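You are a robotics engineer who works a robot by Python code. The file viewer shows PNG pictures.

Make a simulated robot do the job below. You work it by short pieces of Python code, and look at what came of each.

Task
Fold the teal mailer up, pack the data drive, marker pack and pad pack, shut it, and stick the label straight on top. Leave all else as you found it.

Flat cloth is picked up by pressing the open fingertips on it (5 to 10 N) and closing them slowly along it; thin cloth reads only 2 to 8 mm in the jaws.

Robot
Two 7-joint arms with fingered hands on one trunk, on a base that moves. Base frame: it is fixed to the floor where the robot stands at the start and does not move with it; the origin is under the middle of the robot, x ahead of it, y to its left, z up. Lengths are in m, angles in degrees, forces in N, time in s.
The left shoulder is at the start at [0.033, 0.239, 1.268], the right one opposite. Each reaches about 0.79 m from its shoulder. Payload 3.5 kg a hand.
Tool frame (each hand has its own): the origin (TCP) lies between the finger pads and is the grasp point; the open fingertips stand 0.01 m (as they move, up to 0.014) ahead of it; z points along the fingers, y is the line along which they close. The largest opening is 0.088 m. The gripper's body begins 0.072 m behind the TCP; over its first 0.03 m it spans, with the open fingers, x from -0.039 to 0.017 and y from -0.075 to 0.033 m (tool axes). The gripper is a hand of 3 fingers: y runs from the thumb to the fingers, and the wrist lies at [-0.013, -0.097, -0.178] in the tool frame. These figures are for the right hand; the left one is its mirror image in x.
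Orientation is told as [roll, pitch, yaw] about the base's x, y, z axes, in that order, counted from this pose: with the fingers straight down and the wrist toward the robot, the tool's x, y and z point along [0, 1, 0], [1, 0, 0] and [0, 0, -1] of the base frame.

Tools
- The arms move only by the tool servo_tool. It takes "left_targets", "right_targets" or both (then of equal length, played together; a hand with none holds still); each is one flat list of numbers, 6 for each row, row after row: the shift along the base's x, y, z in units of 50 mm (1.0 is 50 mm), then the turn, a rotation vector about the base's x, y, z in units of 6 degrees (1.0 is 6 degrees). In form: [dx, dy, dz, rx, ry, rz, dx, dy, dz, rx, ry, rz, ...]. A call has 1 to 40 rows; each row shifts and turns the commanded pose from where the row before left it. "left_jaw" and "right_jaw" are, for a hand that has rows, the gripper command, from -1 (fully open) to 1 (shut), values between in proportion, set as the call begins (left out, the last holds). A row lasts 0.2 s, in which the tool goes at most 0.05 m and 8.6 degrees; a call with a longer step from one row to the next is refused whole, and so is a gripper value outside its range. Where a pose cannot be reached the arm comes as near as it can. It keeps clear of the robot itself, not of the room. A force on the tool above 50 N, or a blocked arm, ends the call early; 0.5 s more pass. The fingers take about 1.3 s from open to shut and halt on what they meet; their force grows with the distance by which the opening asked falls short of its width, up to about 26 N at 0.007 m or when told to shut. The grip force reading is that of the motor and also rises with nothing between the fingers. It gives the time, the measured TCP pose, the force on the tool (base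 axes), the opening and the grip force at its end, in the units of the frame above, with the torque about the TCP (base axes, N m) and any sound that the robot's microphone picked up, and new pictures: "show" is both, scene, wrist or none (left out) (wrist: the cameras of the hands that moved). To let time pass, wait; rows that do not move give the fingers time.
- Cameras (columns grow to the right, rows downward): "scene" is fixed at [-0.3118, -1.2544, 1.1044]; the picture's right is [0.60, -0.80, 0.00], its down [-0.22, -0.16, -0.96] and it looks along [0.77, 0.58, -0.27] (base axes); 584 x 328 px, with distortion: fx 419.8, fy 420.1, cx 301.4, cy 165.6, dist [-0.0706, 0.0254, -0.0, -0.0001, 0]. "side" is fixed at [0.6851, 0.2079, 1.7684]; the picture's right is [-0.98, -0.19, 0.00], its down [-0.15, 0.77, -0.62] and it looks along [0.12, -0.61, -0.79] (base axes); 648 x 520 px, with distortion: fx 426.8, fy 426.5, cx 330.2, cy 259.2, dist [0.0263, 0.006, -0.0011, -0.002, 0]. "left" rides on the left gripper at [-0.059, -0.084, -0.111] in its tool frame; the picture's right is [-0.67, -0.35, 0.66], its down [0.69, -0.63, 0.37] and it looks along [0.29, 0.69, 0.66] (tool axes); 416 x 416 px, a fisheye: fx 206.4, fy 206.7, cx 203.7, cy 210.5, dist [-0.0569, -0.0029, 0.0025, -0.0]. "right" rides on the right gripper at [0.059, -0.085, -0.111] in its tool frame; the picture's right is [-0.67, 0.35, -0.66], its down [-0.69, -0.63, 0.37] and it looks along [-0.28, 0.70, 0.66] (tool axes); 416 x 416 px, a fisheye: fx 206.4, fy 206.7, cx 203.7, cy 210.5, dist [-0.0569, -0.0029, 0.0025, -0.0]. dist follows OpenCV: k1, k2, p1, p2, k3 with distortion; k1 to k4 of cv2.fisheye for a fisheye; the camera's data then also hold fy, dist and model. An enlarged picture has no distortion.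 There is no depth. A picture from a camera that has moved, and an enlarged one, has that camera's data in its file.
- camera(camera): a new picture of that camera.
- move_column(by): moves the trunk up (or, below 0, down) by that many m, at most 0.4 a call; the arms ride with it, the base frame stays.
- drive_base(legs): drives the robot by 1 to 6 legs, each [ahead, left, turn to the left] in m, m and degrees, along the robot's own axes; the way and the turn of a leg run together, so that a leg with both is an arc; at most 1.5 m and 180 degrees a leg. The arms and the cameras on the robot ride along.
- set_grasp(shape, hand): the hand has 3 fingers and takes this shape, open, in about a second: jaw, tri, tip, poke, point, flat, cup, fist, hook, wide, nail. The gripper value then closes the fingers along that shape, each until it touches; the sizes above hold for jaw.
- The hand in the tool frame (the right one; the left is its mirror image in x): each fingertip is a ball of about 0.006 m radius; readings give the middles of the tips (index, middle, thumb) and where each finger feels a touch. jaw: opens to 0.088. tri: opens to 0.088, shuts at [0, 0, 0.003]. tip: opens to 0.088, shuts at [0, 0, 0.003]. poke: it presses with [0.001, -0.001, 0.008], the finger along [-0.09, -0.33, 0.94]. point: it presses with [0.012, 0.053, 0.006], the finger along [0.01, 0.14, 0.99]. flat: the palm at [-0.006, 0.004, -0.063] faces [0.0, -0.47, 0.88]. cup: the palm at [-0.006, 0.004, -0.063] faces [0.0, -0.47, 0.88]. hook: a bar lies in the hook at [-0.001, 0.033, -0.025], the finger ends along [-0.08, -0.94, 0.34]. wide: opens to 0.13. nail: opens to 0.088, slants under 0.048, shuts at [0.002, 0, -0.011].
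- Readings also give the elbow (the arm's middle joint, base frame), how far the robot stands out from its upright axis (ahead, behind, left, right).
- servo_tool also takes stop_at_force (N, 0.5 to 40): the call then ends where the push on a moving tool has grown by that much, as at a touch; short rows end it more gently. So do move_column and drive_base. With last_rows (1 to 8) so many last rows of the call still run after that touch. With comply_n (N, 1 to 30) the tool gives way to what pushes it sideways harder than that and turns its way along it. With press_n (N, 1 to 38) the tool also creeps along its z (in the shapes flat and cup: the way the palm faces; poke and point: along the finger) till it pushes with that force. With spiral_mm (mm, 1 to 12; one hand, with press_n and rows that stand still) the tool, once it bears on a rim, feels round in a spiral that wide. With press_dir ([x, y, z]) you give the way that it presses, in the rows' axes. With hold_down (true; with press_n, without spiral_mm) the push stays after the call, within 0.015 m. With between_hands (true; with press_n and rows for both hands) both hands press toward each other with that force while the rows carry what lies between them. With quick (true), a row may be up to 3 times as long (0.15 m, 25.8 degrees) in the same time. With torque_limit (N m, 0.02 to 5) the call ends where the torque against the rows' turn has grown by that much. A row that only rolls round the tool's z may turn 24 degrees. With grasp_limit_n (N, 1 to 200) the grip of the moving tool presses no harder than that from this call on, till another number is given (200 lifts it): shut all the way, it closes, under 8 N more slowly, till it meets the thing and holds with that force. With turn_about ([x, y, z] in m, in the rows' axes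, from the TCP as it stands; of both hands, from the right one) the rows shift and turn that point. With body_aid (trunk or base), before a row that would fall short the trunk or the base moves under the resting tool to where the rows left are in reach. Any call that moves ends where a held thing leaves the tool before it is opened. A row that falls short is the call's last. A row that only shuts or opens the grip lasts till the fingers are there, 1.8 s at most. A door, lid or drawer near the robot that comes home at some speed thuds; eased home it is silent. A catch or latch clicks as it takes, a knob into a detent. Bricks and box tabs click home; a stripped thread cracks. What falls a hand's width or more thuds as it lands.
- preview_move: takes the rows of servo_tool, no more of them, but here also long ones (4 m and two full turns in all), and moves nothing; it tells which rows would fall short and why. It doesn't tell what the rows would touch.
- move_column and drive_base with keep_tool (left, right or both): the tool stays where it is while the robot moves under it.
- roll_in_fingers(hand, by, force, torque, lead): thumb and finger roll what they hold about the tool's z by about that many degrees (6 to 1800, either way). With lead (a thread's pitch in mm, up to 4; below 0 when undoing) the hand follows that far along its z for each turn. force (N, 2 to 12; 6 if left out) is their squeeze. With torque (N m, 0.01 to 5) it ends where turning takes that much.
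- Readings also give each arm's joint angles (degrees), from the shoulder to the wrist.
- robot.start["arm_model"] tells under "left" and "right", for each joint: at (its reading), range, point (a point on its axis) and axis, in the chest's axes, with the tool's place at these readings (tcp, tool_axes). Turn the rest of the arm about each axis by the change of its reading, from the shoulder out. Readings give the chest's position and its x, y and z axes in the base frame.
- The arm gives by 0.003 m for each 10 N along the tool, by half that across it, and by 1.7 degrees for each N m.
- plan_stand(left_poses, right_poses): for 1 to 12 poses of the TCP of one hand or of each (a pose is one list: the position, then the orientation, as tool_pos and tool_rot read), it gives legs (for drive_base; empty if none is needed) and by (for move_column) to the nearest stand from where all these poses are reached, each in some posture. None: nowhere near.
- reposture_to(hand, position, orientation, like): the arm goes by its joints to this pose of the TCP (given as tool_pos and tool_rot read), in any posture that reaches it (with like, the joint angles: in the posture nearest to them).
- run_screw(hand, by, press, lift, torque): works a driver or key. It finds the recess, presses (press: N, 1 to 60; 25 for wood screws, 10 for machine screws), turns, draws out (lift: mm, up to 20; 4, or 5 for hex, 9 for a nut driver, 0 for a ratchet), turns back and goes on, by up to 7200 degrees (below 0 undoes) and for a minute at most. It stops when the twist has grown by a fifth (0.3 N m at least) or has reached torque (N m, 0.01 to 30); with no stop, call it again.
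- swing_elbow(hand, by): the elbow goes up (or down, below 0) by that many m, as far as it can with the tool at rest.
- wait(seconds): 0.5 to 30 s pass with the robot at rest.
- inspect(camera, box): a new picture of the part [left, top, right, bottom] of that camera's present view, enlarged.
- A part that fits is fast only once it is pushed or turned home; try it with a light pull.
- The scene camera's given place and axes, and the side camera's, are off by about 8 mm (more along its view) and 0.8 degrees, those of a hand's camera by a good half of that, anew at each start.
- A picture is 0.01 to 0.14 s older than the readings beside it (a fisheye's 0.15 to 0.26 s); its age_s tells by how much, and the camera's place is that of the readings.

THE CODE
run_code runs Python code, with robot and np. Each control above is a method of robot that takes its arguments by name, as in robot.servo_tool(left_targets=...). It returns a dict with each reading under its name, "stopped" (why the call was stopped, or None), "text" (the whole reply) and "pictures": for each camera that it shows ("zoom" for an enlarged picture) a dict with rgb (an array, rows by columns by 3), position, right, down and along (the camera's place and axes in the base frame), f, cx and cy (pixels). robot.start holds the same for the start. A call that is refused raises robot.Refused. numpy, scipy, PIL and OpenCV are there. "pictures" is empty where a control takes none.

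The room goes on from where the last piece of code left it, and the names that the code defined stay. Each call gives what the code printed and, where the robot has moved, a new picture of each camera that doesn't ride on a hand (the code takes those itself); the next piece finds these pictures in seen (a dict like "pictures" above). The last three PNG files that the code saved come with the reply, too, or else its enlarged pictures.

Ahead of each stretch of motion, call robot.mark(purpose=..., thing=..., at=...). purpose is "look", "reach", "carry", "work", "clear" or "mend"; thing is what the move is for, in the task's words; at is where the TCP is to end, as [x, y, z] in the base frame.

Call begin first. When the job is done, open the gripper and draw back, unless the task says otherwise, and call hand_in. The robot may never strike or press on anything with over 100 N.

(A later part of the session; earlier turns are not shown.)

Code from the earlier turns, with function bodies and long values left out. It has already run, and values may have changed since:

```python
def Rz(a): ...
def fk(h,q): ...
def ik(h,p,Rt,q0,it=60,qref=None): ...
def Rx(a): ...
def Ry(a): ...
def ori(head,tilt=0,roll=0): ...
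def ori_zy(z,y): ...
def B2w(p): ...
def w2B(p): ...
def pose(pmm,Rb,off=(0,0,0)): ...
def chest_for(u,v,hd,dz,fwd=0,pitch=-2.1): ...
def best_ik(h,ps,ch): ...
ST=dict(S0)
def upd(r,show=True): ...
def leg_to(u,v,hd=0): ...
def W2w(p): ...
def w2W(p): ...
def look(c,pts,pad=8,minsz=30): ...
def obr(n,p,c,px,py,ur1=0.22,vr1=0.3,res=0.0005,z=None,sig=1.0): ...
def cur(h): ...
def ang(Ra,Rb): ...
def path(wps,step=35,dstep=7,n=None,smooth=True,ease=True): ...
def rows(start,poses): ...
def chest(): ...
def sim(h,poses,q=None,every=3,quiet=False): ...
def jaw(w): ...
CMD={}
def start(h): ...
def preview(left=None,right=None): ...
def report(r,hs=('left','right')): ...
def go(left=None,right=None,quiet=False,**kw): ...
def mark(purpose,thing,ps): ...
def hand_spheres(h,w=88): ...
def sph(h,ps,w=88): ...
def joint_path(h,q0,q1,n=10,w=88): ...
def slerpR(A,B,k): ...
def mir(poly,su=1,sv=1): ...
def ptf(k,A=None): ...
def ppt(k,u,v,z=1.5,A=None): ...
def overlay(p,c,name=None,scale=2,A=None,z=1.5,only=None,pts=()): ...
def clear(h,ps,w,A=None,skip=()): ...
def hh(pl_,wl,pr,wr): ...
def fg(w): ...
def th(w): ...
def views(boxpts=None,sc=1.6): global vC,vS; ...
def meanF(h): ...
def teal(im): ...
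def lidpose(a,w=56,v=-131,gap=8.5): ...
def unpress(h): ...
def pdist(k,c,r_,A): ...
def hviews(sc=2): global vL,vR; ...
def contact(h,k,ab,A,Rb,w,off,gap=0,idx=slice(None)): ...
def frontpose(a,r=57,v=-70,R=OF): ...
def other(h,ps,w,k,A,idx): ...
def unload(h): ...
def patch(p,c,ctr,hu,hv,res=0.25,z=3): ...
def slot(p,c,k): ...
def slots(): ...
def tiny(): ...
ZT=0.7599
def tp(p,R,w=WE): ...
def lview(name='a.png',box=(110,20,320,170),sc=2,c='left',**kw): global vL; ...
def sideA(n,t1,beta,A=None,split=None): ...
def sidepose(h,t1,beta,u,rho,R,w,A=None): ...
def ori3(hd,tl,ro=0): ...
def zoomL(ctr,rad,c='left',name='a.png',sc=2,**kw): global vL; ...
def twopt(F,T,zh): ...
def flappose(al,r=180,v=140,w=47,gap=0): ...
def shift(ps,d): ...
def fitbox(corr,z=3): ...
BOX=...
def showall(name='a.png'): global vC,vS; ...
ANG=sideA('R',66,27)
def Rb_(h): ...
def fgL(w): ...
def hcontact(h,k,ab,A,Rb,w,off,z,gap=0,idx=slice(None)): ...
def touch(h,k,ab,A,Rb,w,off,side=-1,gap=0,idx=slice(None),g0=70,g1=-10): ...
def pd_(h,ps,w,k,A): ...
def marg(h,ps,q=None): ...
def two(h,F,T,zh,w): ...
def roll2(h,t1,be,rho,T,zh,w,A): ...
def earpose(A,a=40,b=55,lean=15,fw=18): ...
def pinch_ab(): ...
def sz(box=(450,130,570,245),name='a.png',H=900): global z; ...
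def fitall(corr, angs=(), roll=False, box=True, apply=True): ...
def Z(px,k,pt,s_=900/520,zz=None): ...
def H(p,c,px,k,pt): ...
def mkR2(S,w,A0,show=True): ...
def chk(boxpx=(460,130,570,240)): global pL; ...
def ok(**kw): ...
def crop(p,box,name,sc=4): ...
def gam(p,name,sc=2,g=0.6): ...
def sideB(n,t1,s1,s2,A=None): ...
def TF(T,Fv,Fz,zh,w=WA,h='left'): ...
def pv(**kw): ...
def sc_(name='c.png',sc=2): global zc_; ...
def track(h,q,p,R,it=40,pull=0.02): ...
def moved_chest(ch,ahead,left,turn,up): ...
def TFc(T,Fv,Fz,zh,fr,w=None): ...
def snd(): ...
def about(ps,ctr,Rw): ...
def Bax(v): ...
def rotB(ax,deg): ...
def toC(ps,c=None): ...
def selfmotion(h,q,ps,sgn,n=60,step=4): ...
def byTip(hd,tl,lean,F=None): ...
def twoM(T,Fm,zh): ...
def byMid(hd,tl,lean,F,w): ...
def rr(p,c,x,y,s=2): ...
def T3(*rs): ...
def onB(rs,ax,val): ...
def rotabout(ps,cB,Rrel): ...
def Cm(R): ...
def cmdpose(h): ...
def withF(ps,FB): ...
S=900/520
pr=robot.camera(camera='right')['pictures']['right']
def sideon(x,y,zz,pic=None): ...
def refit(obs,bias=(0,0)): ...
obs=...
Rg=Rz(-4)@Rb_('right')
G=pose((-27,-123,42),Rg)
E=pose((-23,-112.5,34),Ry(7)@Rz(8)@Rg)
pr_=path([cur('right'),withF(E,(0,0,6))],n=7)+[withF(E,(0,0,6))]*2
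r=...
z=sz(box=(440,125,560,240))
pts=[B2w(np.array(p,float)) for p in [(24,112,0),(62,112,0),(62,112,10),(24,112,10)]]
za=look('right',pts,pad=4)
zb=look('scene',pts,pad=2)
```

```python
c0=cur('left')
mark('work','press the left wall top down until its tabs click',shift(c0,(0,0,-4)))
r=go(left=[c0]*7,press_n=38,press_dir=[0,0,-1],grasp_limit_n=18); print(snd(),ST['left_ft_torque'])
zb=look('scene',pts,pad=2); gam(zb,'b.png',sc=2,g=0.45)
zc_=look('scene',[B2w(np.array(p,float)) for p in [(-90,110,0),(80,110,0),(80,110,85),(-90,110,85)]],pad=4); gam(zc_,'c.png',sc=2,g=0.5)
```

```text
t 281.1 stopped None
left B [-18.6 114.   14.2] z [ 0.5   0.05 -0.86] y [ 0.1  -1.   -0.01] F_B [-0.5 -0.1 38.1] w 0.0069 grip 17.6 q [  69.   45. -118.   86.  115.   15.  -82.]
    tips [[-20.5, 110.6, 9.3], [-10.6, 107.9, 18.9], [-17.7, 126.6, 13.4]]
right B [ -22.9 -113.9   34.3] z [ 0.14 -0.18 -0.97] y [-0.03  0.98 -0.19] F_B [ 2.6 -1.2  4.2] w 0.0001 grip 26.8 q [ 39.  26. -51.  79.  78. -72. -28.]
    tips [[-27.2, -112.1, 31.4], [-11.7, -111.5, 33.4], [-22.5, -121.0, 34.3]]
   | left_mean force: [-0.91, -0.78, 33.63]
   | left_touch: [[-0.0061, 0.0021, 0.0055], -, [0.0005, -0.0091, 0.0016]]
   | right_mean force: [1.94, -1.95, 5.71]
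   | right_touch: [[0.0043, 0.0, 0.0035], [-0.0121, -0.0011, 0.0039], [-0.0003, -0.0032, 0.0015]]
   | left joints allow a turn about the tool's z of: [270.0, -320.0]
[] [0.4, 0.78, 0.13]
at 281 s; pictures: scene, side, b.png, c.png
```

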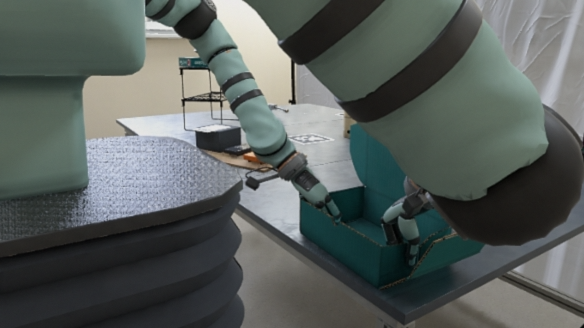

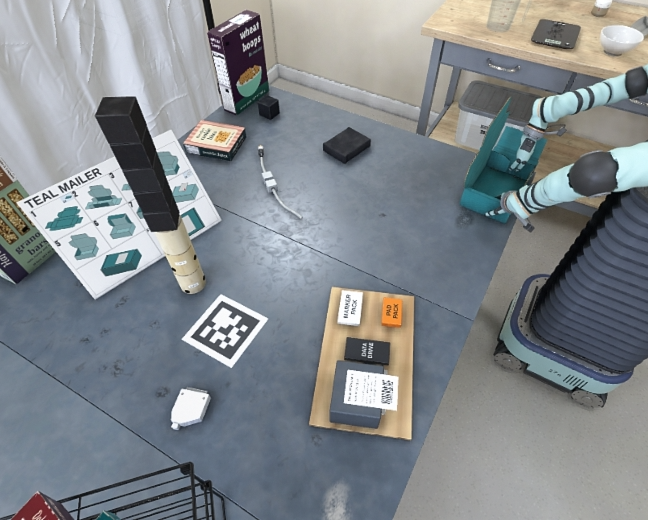

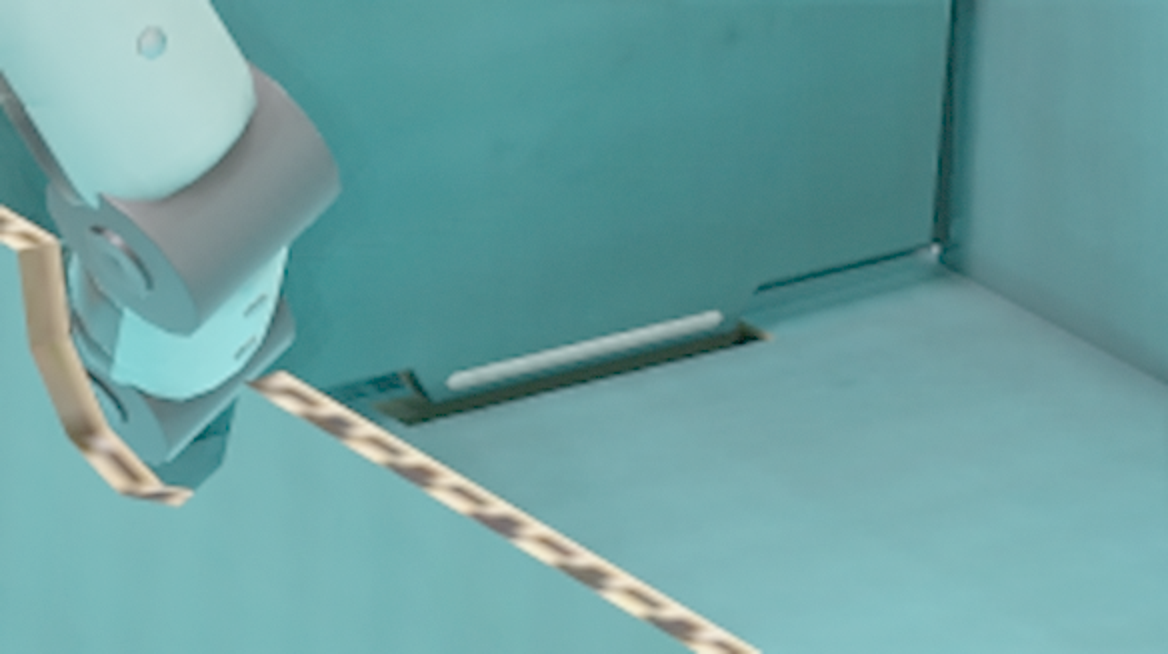

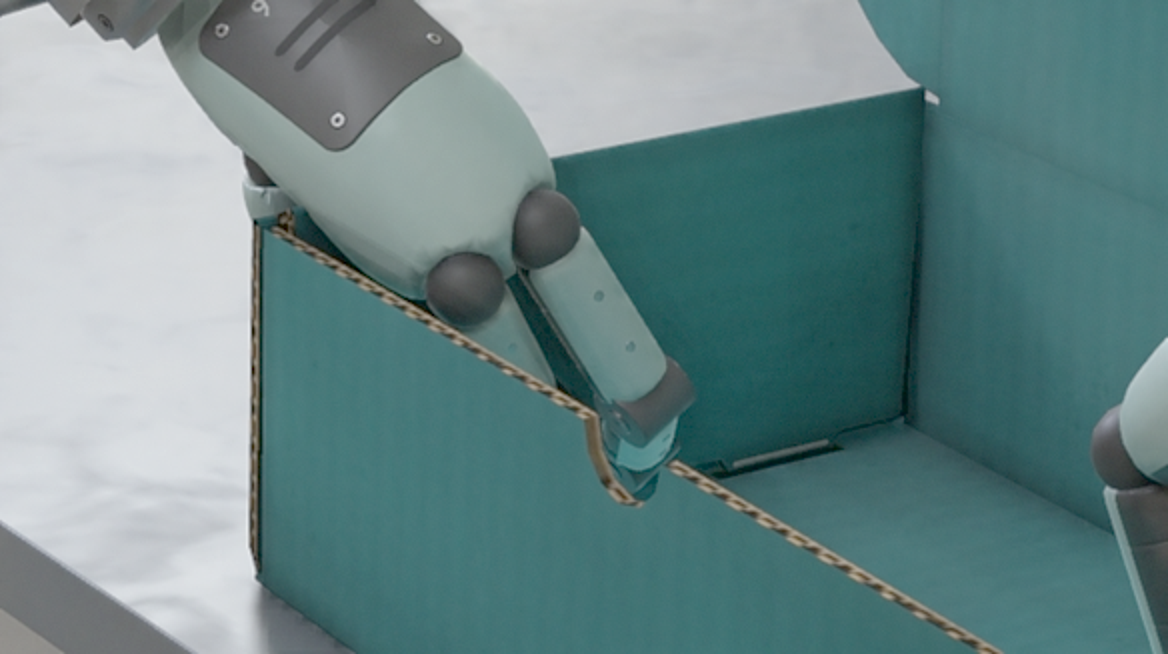

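```python
ANG.update(front=90,back=90,spL=54,inL=126,outL=90,fearR=88,bearR=86)
PL=cur('left'); res=[]
for u0 in (15,25):
  for hd in (60,75,90):
    for tl in (-10,0,10):
        for ro in (-15,-8,0):
            Rb=ori3(hd,tl,ro)
            tips=np.array([[5,6,3],[-9,6,3],[0,-7,3]],float); zz=(tips@Rb.T)[:,2]; k=zz.argmin()
            ps=pose((u0,117,86),Rb,tuple(tips[k]))
            c=clear('right',ps,0,skip=('outL','spL','inL','bearL','fearL'))
            res.append((min(hh(PL,8,ps,0),list(c.values())[0][0]),u0,hd,tl,ro,int(k),hh(PL,8,ps,0),list(c.items())[0],Rb[:,2].round(2)))
res.sort(key=lambda x:-x[0])
for x in res[:14]: print(x)
```

```text
(34, 15, 75, 10, -8, 2, 34, ('dustL', (36, 28)), array([ 0.18,  0.13, -0.98]))
(33, 15, 75, 0, -8, 0, 39, ('dustL', (33, 28)), array([ 0.13, -0.04, -0.99]))
(32, 15, 60, 0, -15, 0, 35, ('dustL', (32, 28)), array([ 0.22, -0.13, -0.97]))
(32, 15, 75, -10, -15, 0, 32, ('dustL', (35, 28)), array([ 0.21, -0.23, -0.95]))
(32, 15, 75, 0, -15, 0, 32, ('dustL', (36, 28)), array([ 0.25, -0.07, -0.97]))
(30, 15, 60, -10, -15, 0, 35, ('dustL', (30, 28)), array([ 0.14, -0.27, -0.95]))
(30, 15, 60, 10, -15, 2, 30, ('dustL', (32, 28)), array([ 0.31,  0.02, -0.95]))
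(29, 15, 60, 0, -8, 0, 35, ('dustL', (29, 28)), array([ 0.12, -0.07, -0.99]))
(29, 15, 60, 10, -8, 2, 35, ('dustL', (29, 28)), array([ 0.21,  0.08, -0.98]))
(29, 15, 90, 0, -15, 0, 29, ('lid', (33, 44)), array([ 0.26, -0.  , -0.97]))
(29, 25, 75, 10, -15, 2, 37, ('dustL', (29, 28)), array([ 0.29,  0.1 , -0.95]))
(29, 25, 90, 10, -15, 2, 33, ('lid', (29, 44)), array([ 0.26,  0.17, -0.95]))
(28, 15, 75, -10, -8, 0, 39, ('lid', (28, 44)), array([ 0.09, -0.2 , -0.98]))
(28, 15, 75, 10, -15, 2, 28, ('dustL', (39, 28)), array([ 0.29,  0.1 , -0.95]))
at 281 s; pictures: none, as the robot has not moved
```

```python
Rp=ori3(80,-2,-8)
PT=pose((18,117.5,92),Rp,(5,6,3))
CMD['right']=cmdpose('right')
c0=cur('right'); a=shift(c0,(0,-2,2)); b=pose((-20,-114,84),Rb_('right')); m=pose((-5,-20,108),slerpR(Rb_('right'),Rp,0.5)); n_=shift(PT,(-3,-25,10))
p1=path([start('right'),a],n=1)+path([a,b],step=30,ease=False)
p2=path([b,m,n_,PT],step=42)
print(len(p1),len(p2),ok(right=p1+p2))
print(min(list(clear('right',p,0,skip=('outL','spL','inL','bearL','fearL')).values())[0][0] for p in p2),min(hh(PL,8,p,0) for p in p2))
mark('reach','top of the left wall of the mailer',PT)
r=go(right=p1,right_jaw=jaw(20),quiet=True); print(r['stopped'],w2B(cur('right')[0]).round(1))
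p2=path([cur('right'),m,n_,PT],step=42)
if r['stopped'] is None and ok(right=p2): r=go(right=p2,right_jaw=1); print(snd())
z=sz(box=(440,125,560,240))
zc_=look('scene',[B2w(np.array(p,float)) for p in [(-90,110,0),(80,110,0),(80,110,100),(-90,110,100)]],pad=4); gam(zc_,'b.png',sc=2,g=0.5)
pl=robot.camera(camera='left')['pictures']['left']; pr=robot.camera(camera='right')['pictures']['right']; gam(pr,'c.png')
```

```text
3 8 True
25 41
None [ -19.7 -113.7   80.6]
t 285.5 stopped None
left B [-18.6 114.   14.2] z [ 0.5   0.06 -0.86] y [ 0.1  -0.99 -0.01] F_B [-1.4 -3.1 38.4] w 0.007 grip 17.7 q [  69.   45. -119.   86.  115.   16.  -82.]
    tips [[-20.5, 110.6, 9.3], [-10.5, 108.0, 19.0], [-17.7, 126.6, 13.4]]
right B [ 20.  112.3  97.2] z [ 0.12 -0.05 -0.99] y [ 0.17  0.98 -0.03] F_B [0.1 0.4 0.1] w 0.0 grip 26.1 q [ 62.  -5. -53.  41.  73. -56. -20.]
    tips [[15.2, 114.5, 94.2], [29.1, 111.3, 96.4], [22.2, 115.7, 97.1]]
   | left_touch: [[-0.0061, 0.0017, 0.007], -, [0.0006, -0.0093, 0.0023]]
   | right joints allow a turn about the tool's z of: [60.0, -10.0]
[]
at 286 s; pictures: scene, side, a.png, b.png, c.png
```

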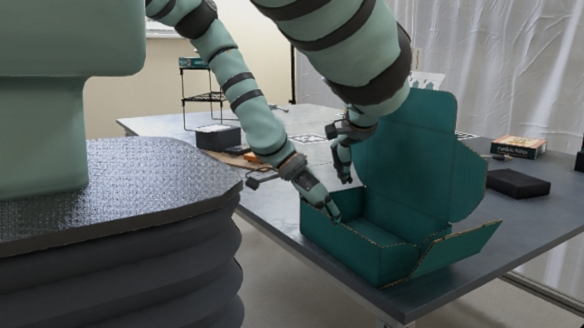

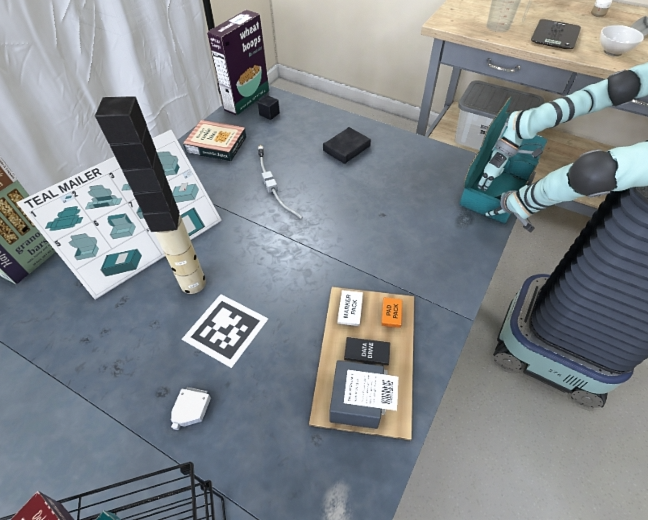

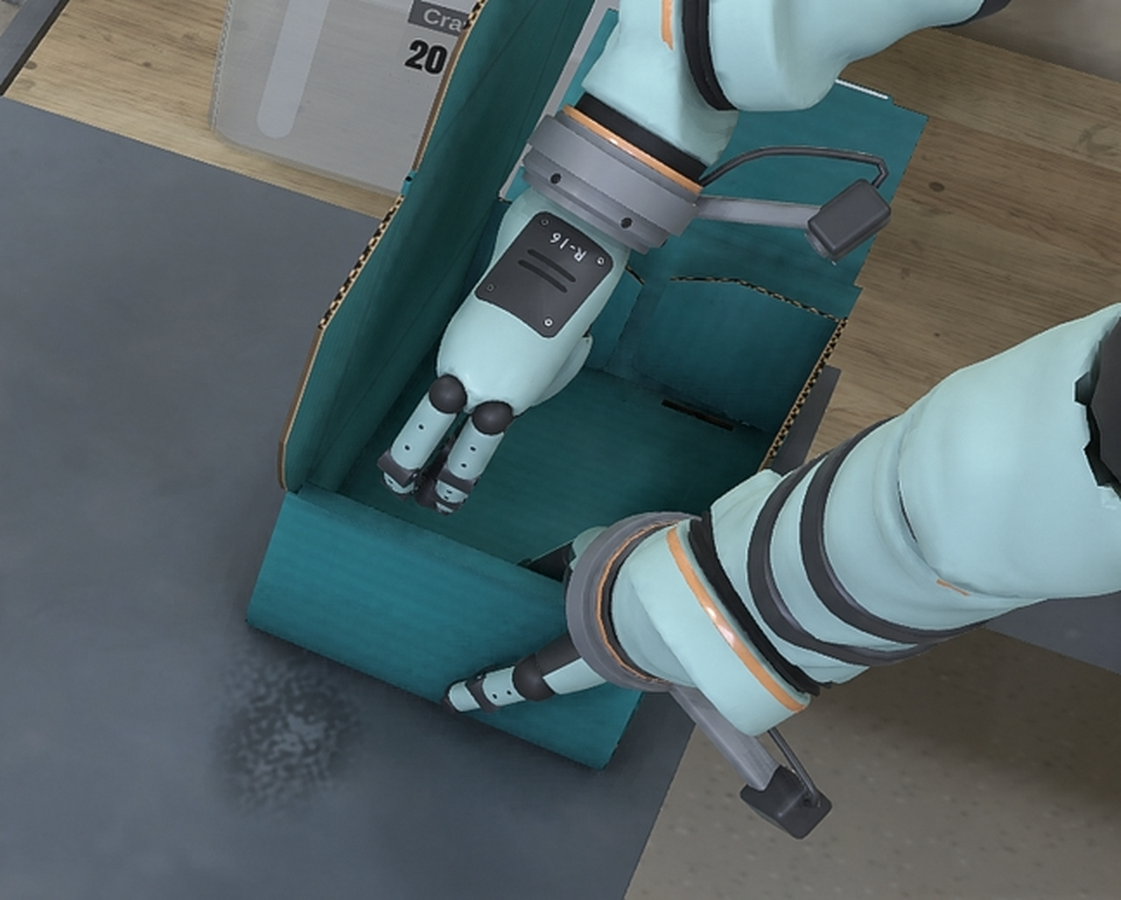

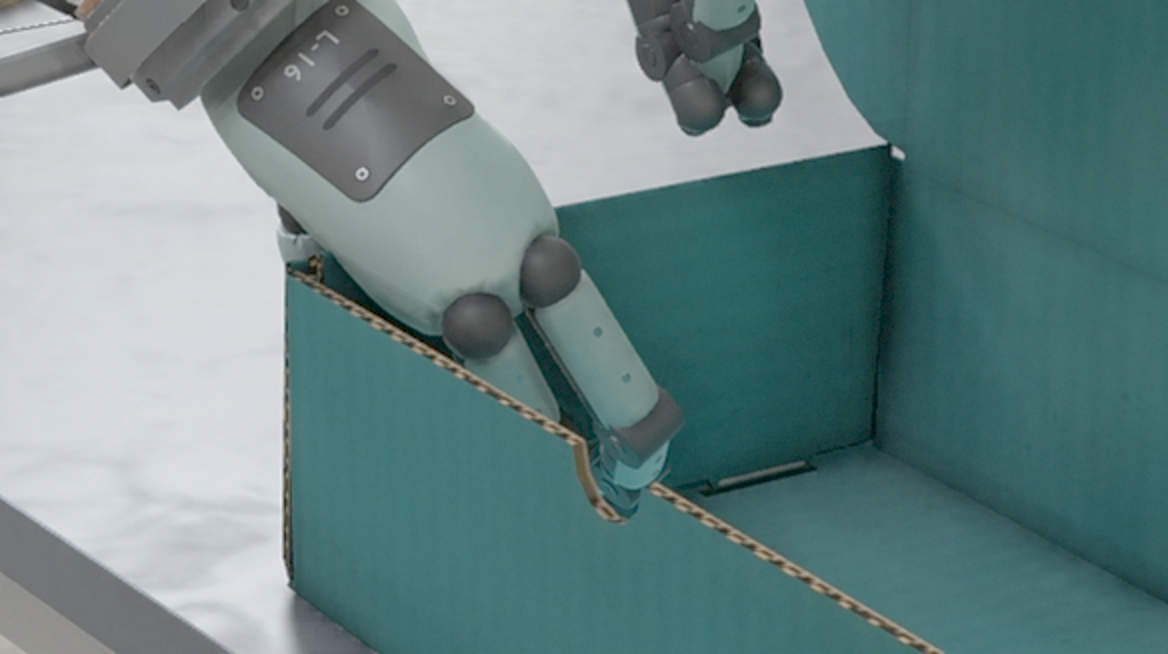

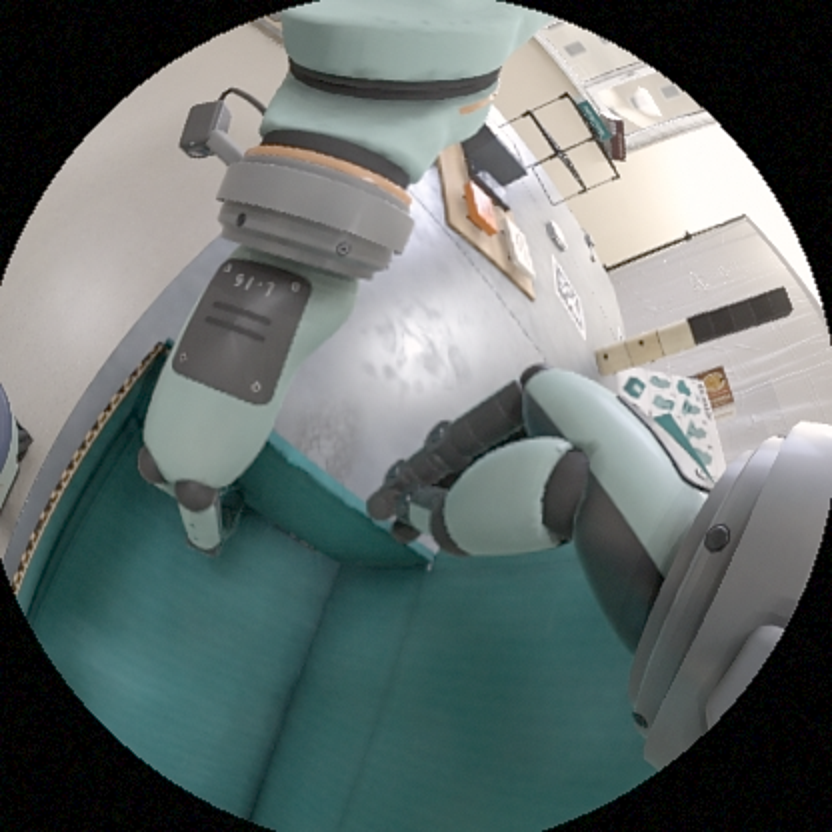

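```python
za=look('right',[B2w(np.array(p,float)) for p in [(-25,112,80),(76,112,80),(20,112,100),(20,112,60)]],pad=6); gam(za,'a.png',sc=2,g=0.5)
zs_=look('side',[B2w(np.array(p,float)) for p in [(-20,110,60),(80,110,60),(80,110,110),(-20,110,110)]],pad=4); gam(zs_,'b.png',sc=2,g=0.55)
```

```text
at 286 s; pictures: a.png, b.png
```

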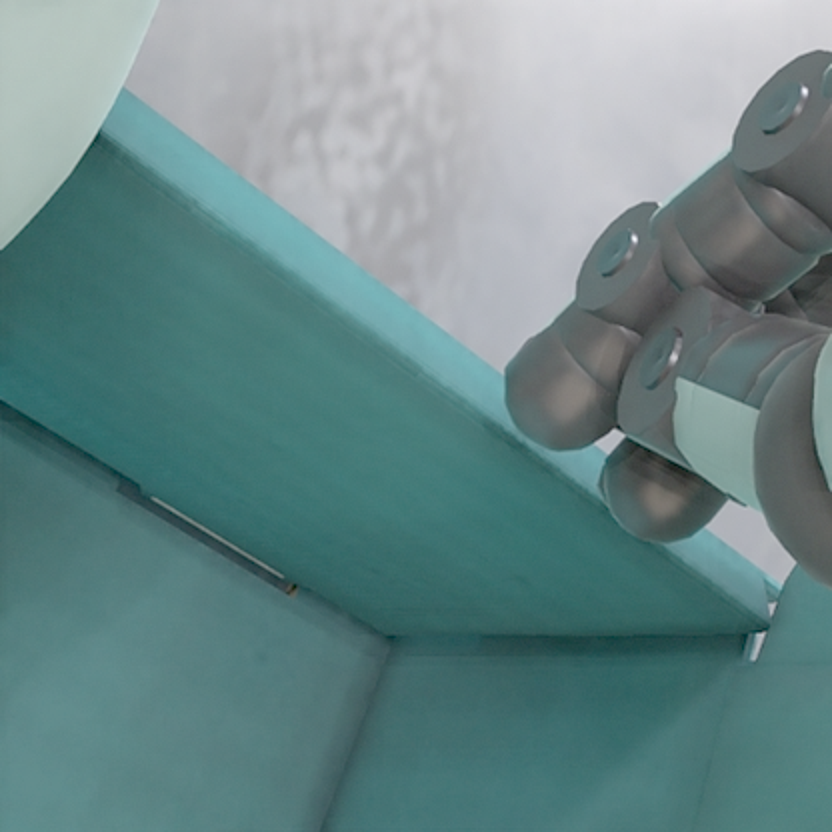

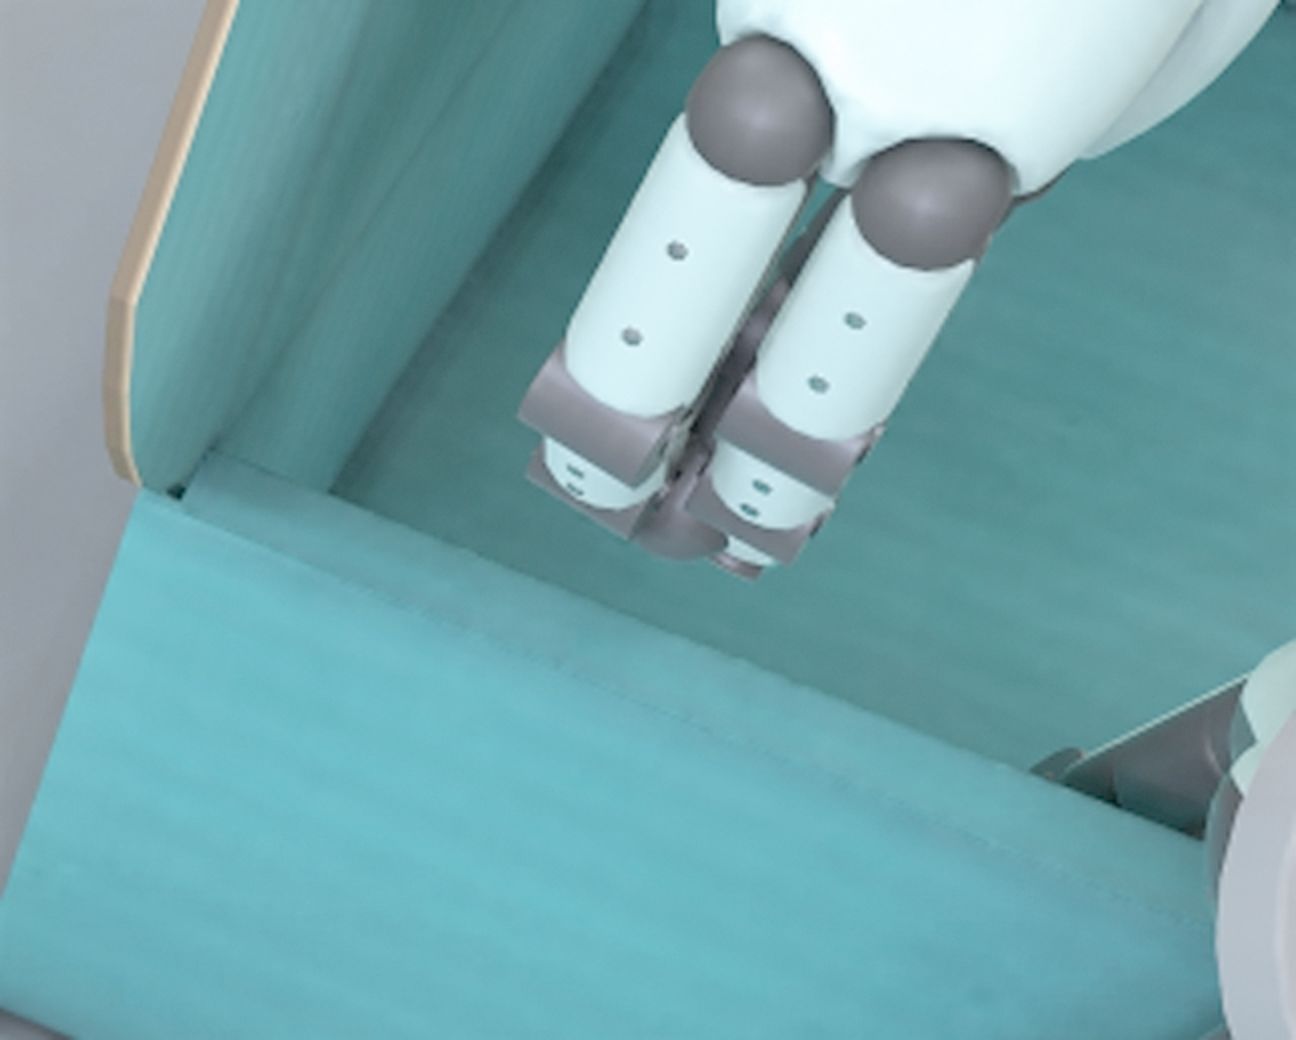

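```python
def rayB(p,c,x,y,s=2):
    o,d=rr(p,c,x,y,s); return w2B(o),d@Rz(BOX['yaw'])
def fix(p,c,px,XB,s=2):
    o,d=rayB(p,c,*px,s); X=np.array(XB,float); e=(X-o)-d*((X-o)@d); print(c,'bias',e.round(1)); return e
es=fix(zs_,'side',(680,518),(22.2,115.7,97.1)); er=fix(za,'right',(562,393),(15.2,114.5,94.2)); er2=fix(za,'right',(662,485),(29.1,111.3,96.4))
def line_at(p,c,px,e,zs=(76,78,80,82)):
    o,d=rayB(p,c,*px); o=o+e; return [(o+d*(zz-o[2])/d[2]).round(1).tolist() for zz in zs]
print('side sil',line_at(zs_,'side',(700,648),es)); print('side crease1',line_at(zs_,'side',(690,722),es))
print('right far sil',line_at(za,'right',(480,355),er)); print('right inner edge',line_at(za,'right',(480,415),er))
```

```text
side bias [-3.6 -1.3  0.9]
right bias [-4.5  2.9 -1.8]
right bias [-3.9  2.4 -2.1]
side sil [[16.6, 108.2, 76.0], [16.3, 110.6, 78.0], [16.0, 112.9, 80.0], [15.7, 115.3, 82.0]]
side crease1 [[13.4, 119.4, 76.0], [13.1, 121.7, 78.0], [12.8, 124.0, 80.0], [12.5, 126.4, 82.0]]
right far sil [[17.2, 122.5, 76.0], [15.8, 121.4, 78.0], [14.5, 120.3, 80.0], [13.1, 119.2, 82.0]]
right inner edge [[20.0, 117.0, 76.0], [18.6, 115.9, 78.0], [17.2, 114.9, 80.0], [15.8, 113.9, 82.0]]
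at 286 s; pictures: none, as the robot has not moved
```

```python
c0=cur('right'); a=shift(c0,(0,4.5,-4.5))
dB=np.array([0,-0.25,-0.97]); dW=Rz(BOX['yaw'])@dB
mark('work','press the left wall top down until its tabs click',shift(c0,(0,2,-12)))
r=go(right=[a]*9,press_n=36,press_dir=[float(x) for x in dW]); print(snd())
pts=[B2w(np.array(p,float)) for p in [(24,112,0),(62,112,0),(62,112,10),(24,112,10)]]
zb=look('scene',pts,pad=2); gam(zb,'b.png',sc=2,g=0.45)
zc_=look('scene',[B2w(np.array(p,float)) for p in [(-90,110,0),(80,110,0),(80,110,100),(-90,110,100)]],pad=4); gam(zc_,'c.png',sc=2,g=0.5)
za=look('right',[B2w(np.array(p,float)) for p in [(-25,112,80),(76,112,80),(20,112,100),(20,112,60)]],pad=6); gam(za,'a.png',sc=2,g=0.5)
```

```text
t 288.4 stopped None
left B [-18.9 114.1  14.1] z [ 0.51  0.05 -0.86] y [ 0.1 -1.  -0. ] F_B [ 4.4 -0.4 30.5] w 0.007 grip 17.9 q [  68.   45. -117.   86.  114.   16.  -82.]
    tips [[-20.8, 110.7, 9.2], [-11.0, 108.0, 19.0], [-18.0, 126.6, 13.3]]
right B [ 23.2 111.8  72.3] z [ 0.14 -0.04 -0.99] y [ 0.17  0.99 -0.02] F_B [-1.4 -0.4 36.6] w 0.0 grip 26.0 q [ 63.  -9. -51.  30.  75. -49. -30.]
    tips [[17.8, 104.9, 73.6], [29.5, 104.0, 76.1], [27.3, 126.9, 78.5]]
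   | left_mean force: [1.08, -2.18, 34.03]
   | left_touch: [[-0.0058, 0.003, 0.0066], -, [0.0018, -0.0096, 0.0016]]
   | right_mean force: [-0.57, 0.17, 22.08]
   | right_touch: [[0.0061, 0.0018, -0.0053], [-0.0095, 0.0045, -0.0015], -]
   | right joints allow a turn about the tool's z of: [60.0, 0.0]
[]
at 288 s; pictures: scene, side, b.png, c.png, a.png
```

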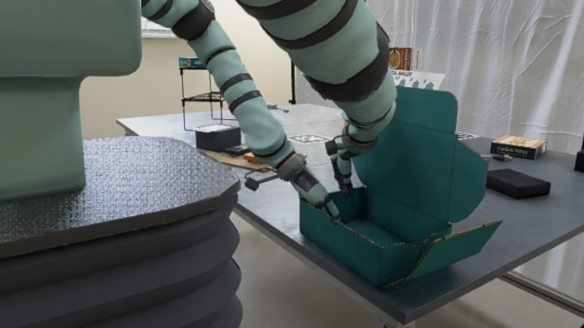

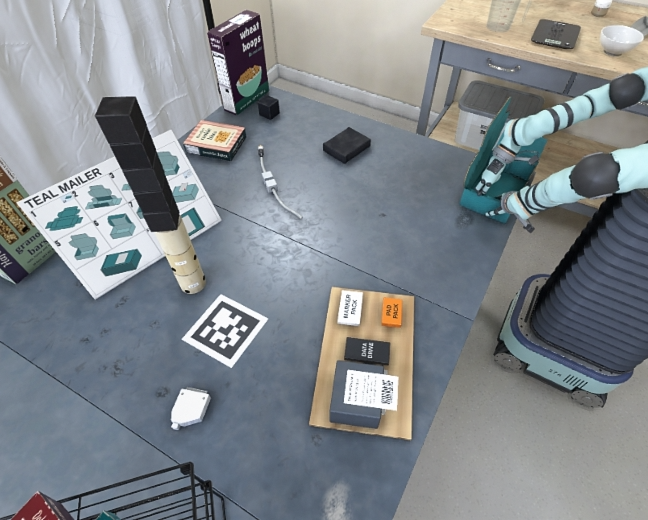

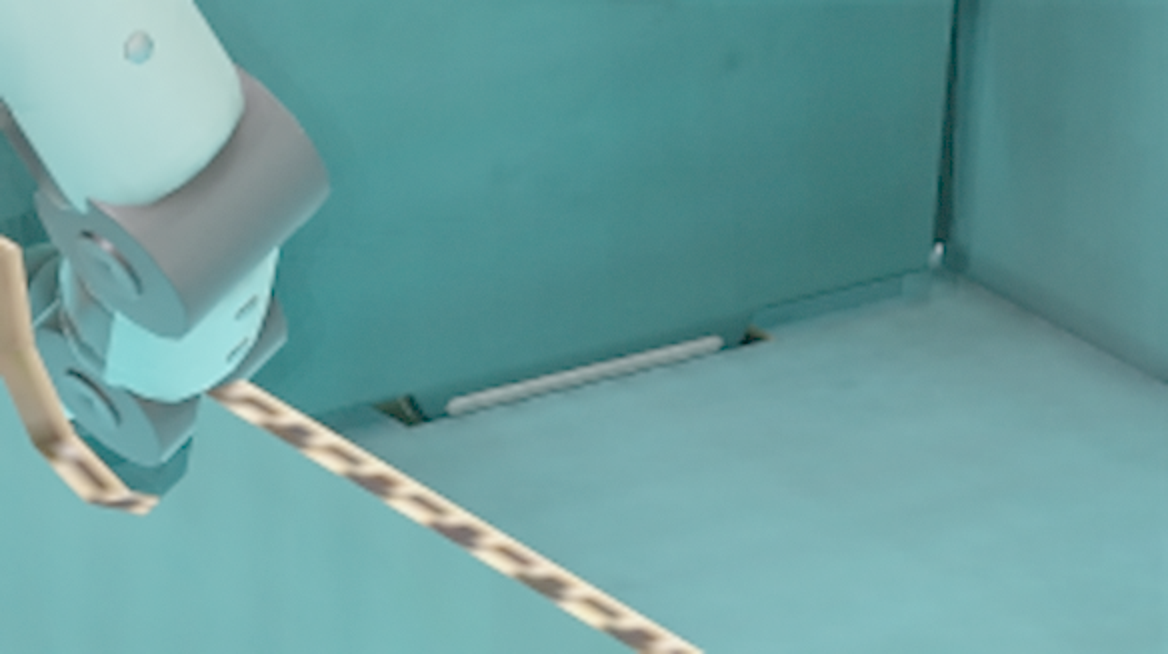

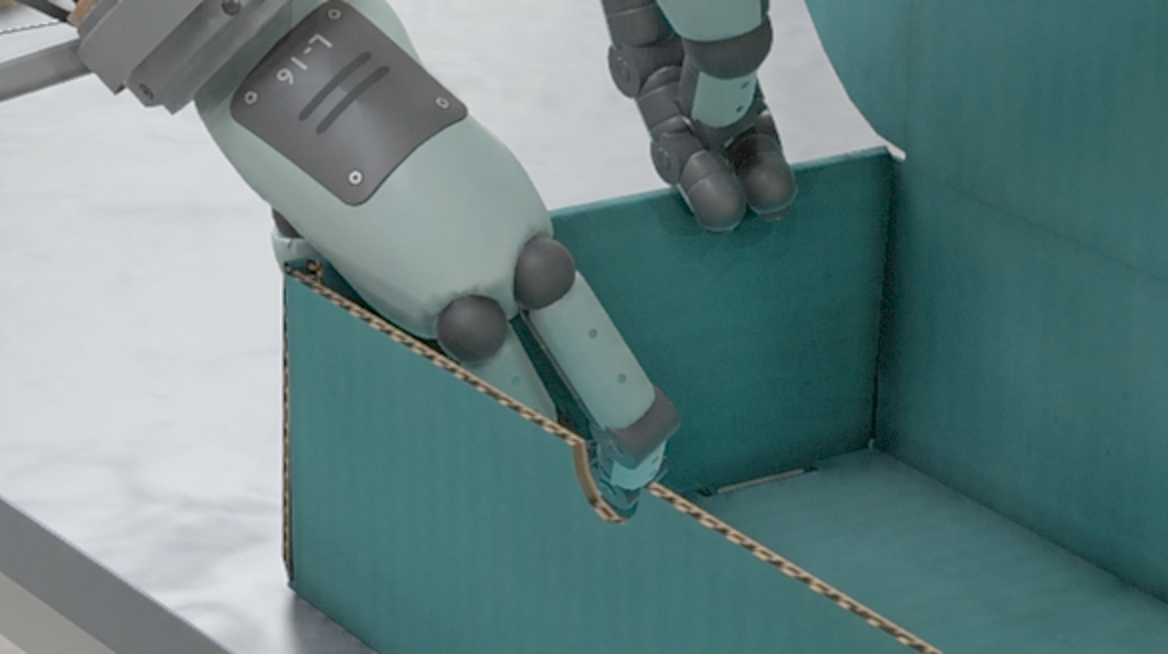

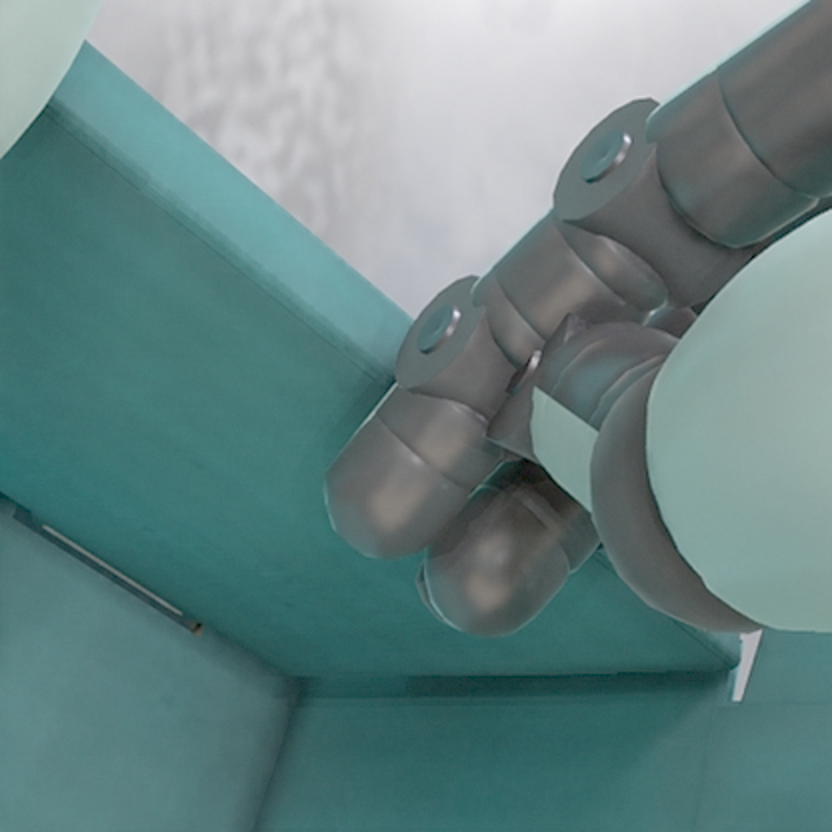

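```python
print(np.array(ST['right_ft_torque'])@Rz(BOX['yaw']),np.array(ST['left_ft_torque'])@Rz(BOX['yaw']))
c0=cur('left')
p1=shift(rotabout(c0,(-72,114,78),Ry(-7)),(12,1,0))
pl_=path([c0,p1],n=6)+[p1]*5
print(w2B(p1[0]).round(1),hh(p1,8,cur('right'),0),ok(left=pl_))
mark('work','press the left wall top down until its tabs click',shift(p1,(0,0,-3)))
r=go(left=pl_,press_n=38,press_dir=[0,0,-1],grasp_limit_n=15); print(snd(),np.array(ST['left_ft_torque'])@Rz(BOX['yaw']))
zb=look('scene',pts,pad=2); gam(zb,'b.png',sc=2,g=0.45)
zc_=look('scene',[B2w(np.array(p,float)) for p in [(-90,110,0),(80,110,0),(80,110,100),(-90,110,100)]],pad=4); gam(zc_,'c.png',sc=2,g=0.5)
```

```text
[ 0.1636 -0.1046  0.05  ] [-0.0049  0.5515  0.1   ]
[  0.5 115.1  21. ] 24 True
t 290.8 stopped None
left B [ -9.4 114.7  15.7] z [ 0.59  0.06 -0.81] y [ 0.1  -0.99  0.  ] F_B [-19.4  -2.3  37.4] w 0.008 grip 15.5 q [  67.   44. -118.   85.  114.   21.  -88.]
    tips [[-9.6, 111.6, 11.3], [-0.8, 106.0, 20.0], [-11.3, 126.9, 12.9]]
right B [ 23.  111.6  69.7] z [ 0.14 -0.04 -0.99] y [ 0.17  0.99 -0.02] F_B [ 7.7  4.  26.8] w 0.0 grip 26.0 q [ 63.  -9. -50.  29.  75. -49. -32.]
    tips [[18.3, 105.4, 72.1], [31.0, 103.9, 74.6], [26.2, 128.2, 76.2]]
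   | left_mean force: [-19.86, 5.0, 36.95]
   | left_touch: [[-0.0028, 0.0011, 0.0045], -, [-0.0027, -0.0084, 0.0027]]
   | right_mean force: [6.7, -0.87, 26.9]
   | right_touch: [[0.0072, 0.0039, -0.0053], [-0.0093, 0.0087, -0.0043], [-0.0004, 0.01, -0.0095]]
   | left joints allow a turn about the tool's z of: [70.0, -170.0]
   | heard: click, click
['heard: click, click'] [0.3973 1.3727 0.35  ]
at 291 s; pictures: scene, side, b.png, c.png
```

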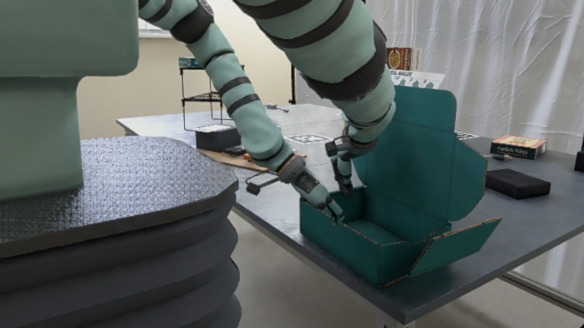

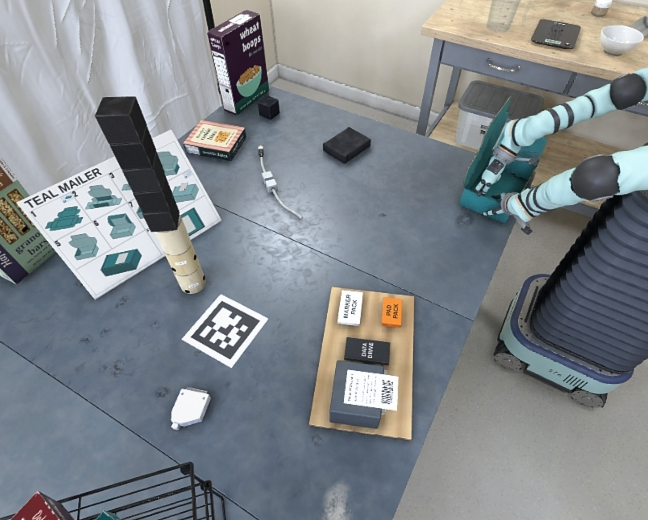

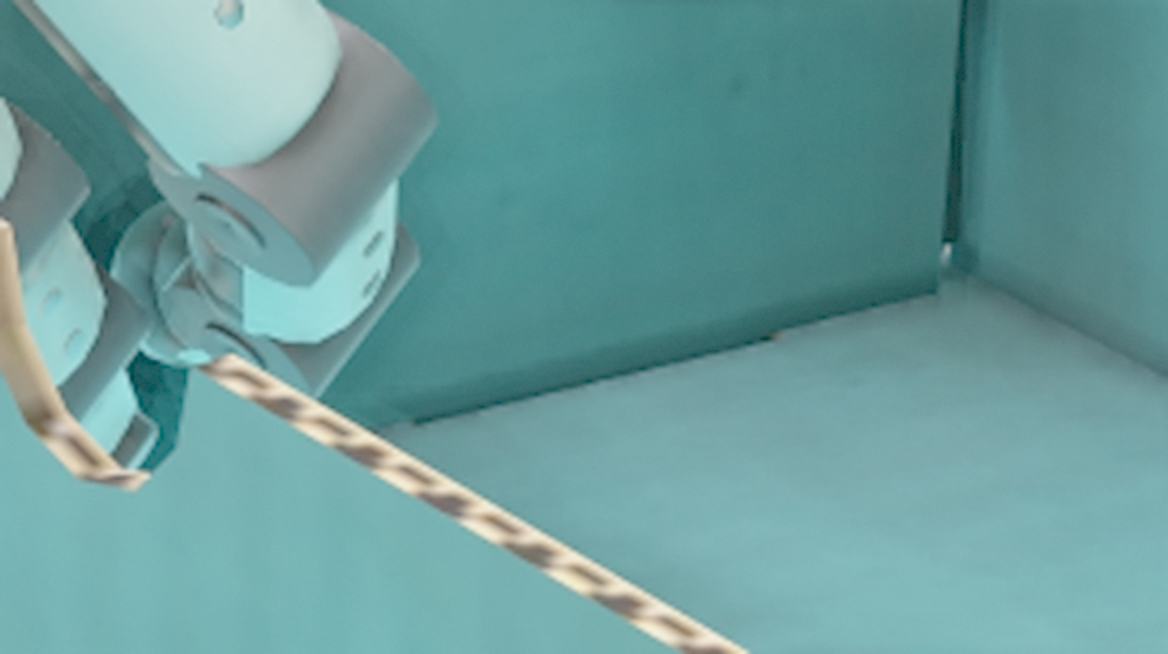

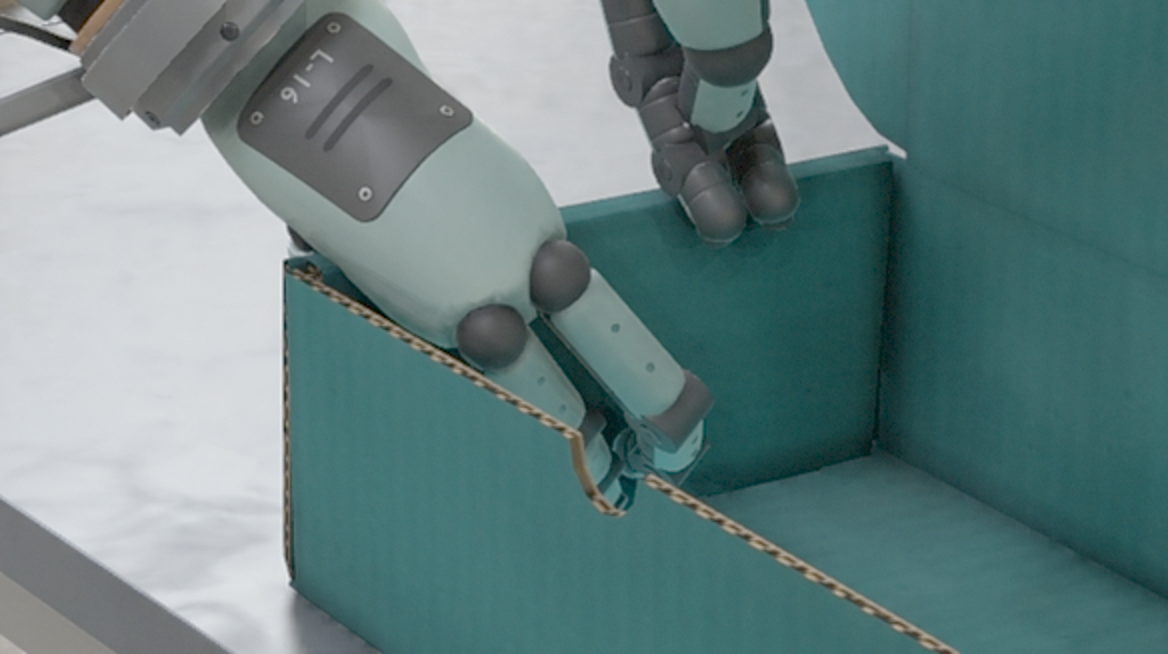

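```python
ANG.update(spL=90,inL=90)
z=sz(box=(440,85,570,240))
zb=look('scene',[B2w(np.array(p,float)) for p in [(-90,-100,0),(80,-220,0),(80,-220,140),(-90,-220,140),(80,-100,290),(80,100,290)]],pad=4); gam(zb,'b.png',sc=2,g=0.5)
overlay(z,'side','c.png',scale=900/520)
```

```text
at 291 s; pictures: a.png, b.png, c.png
```

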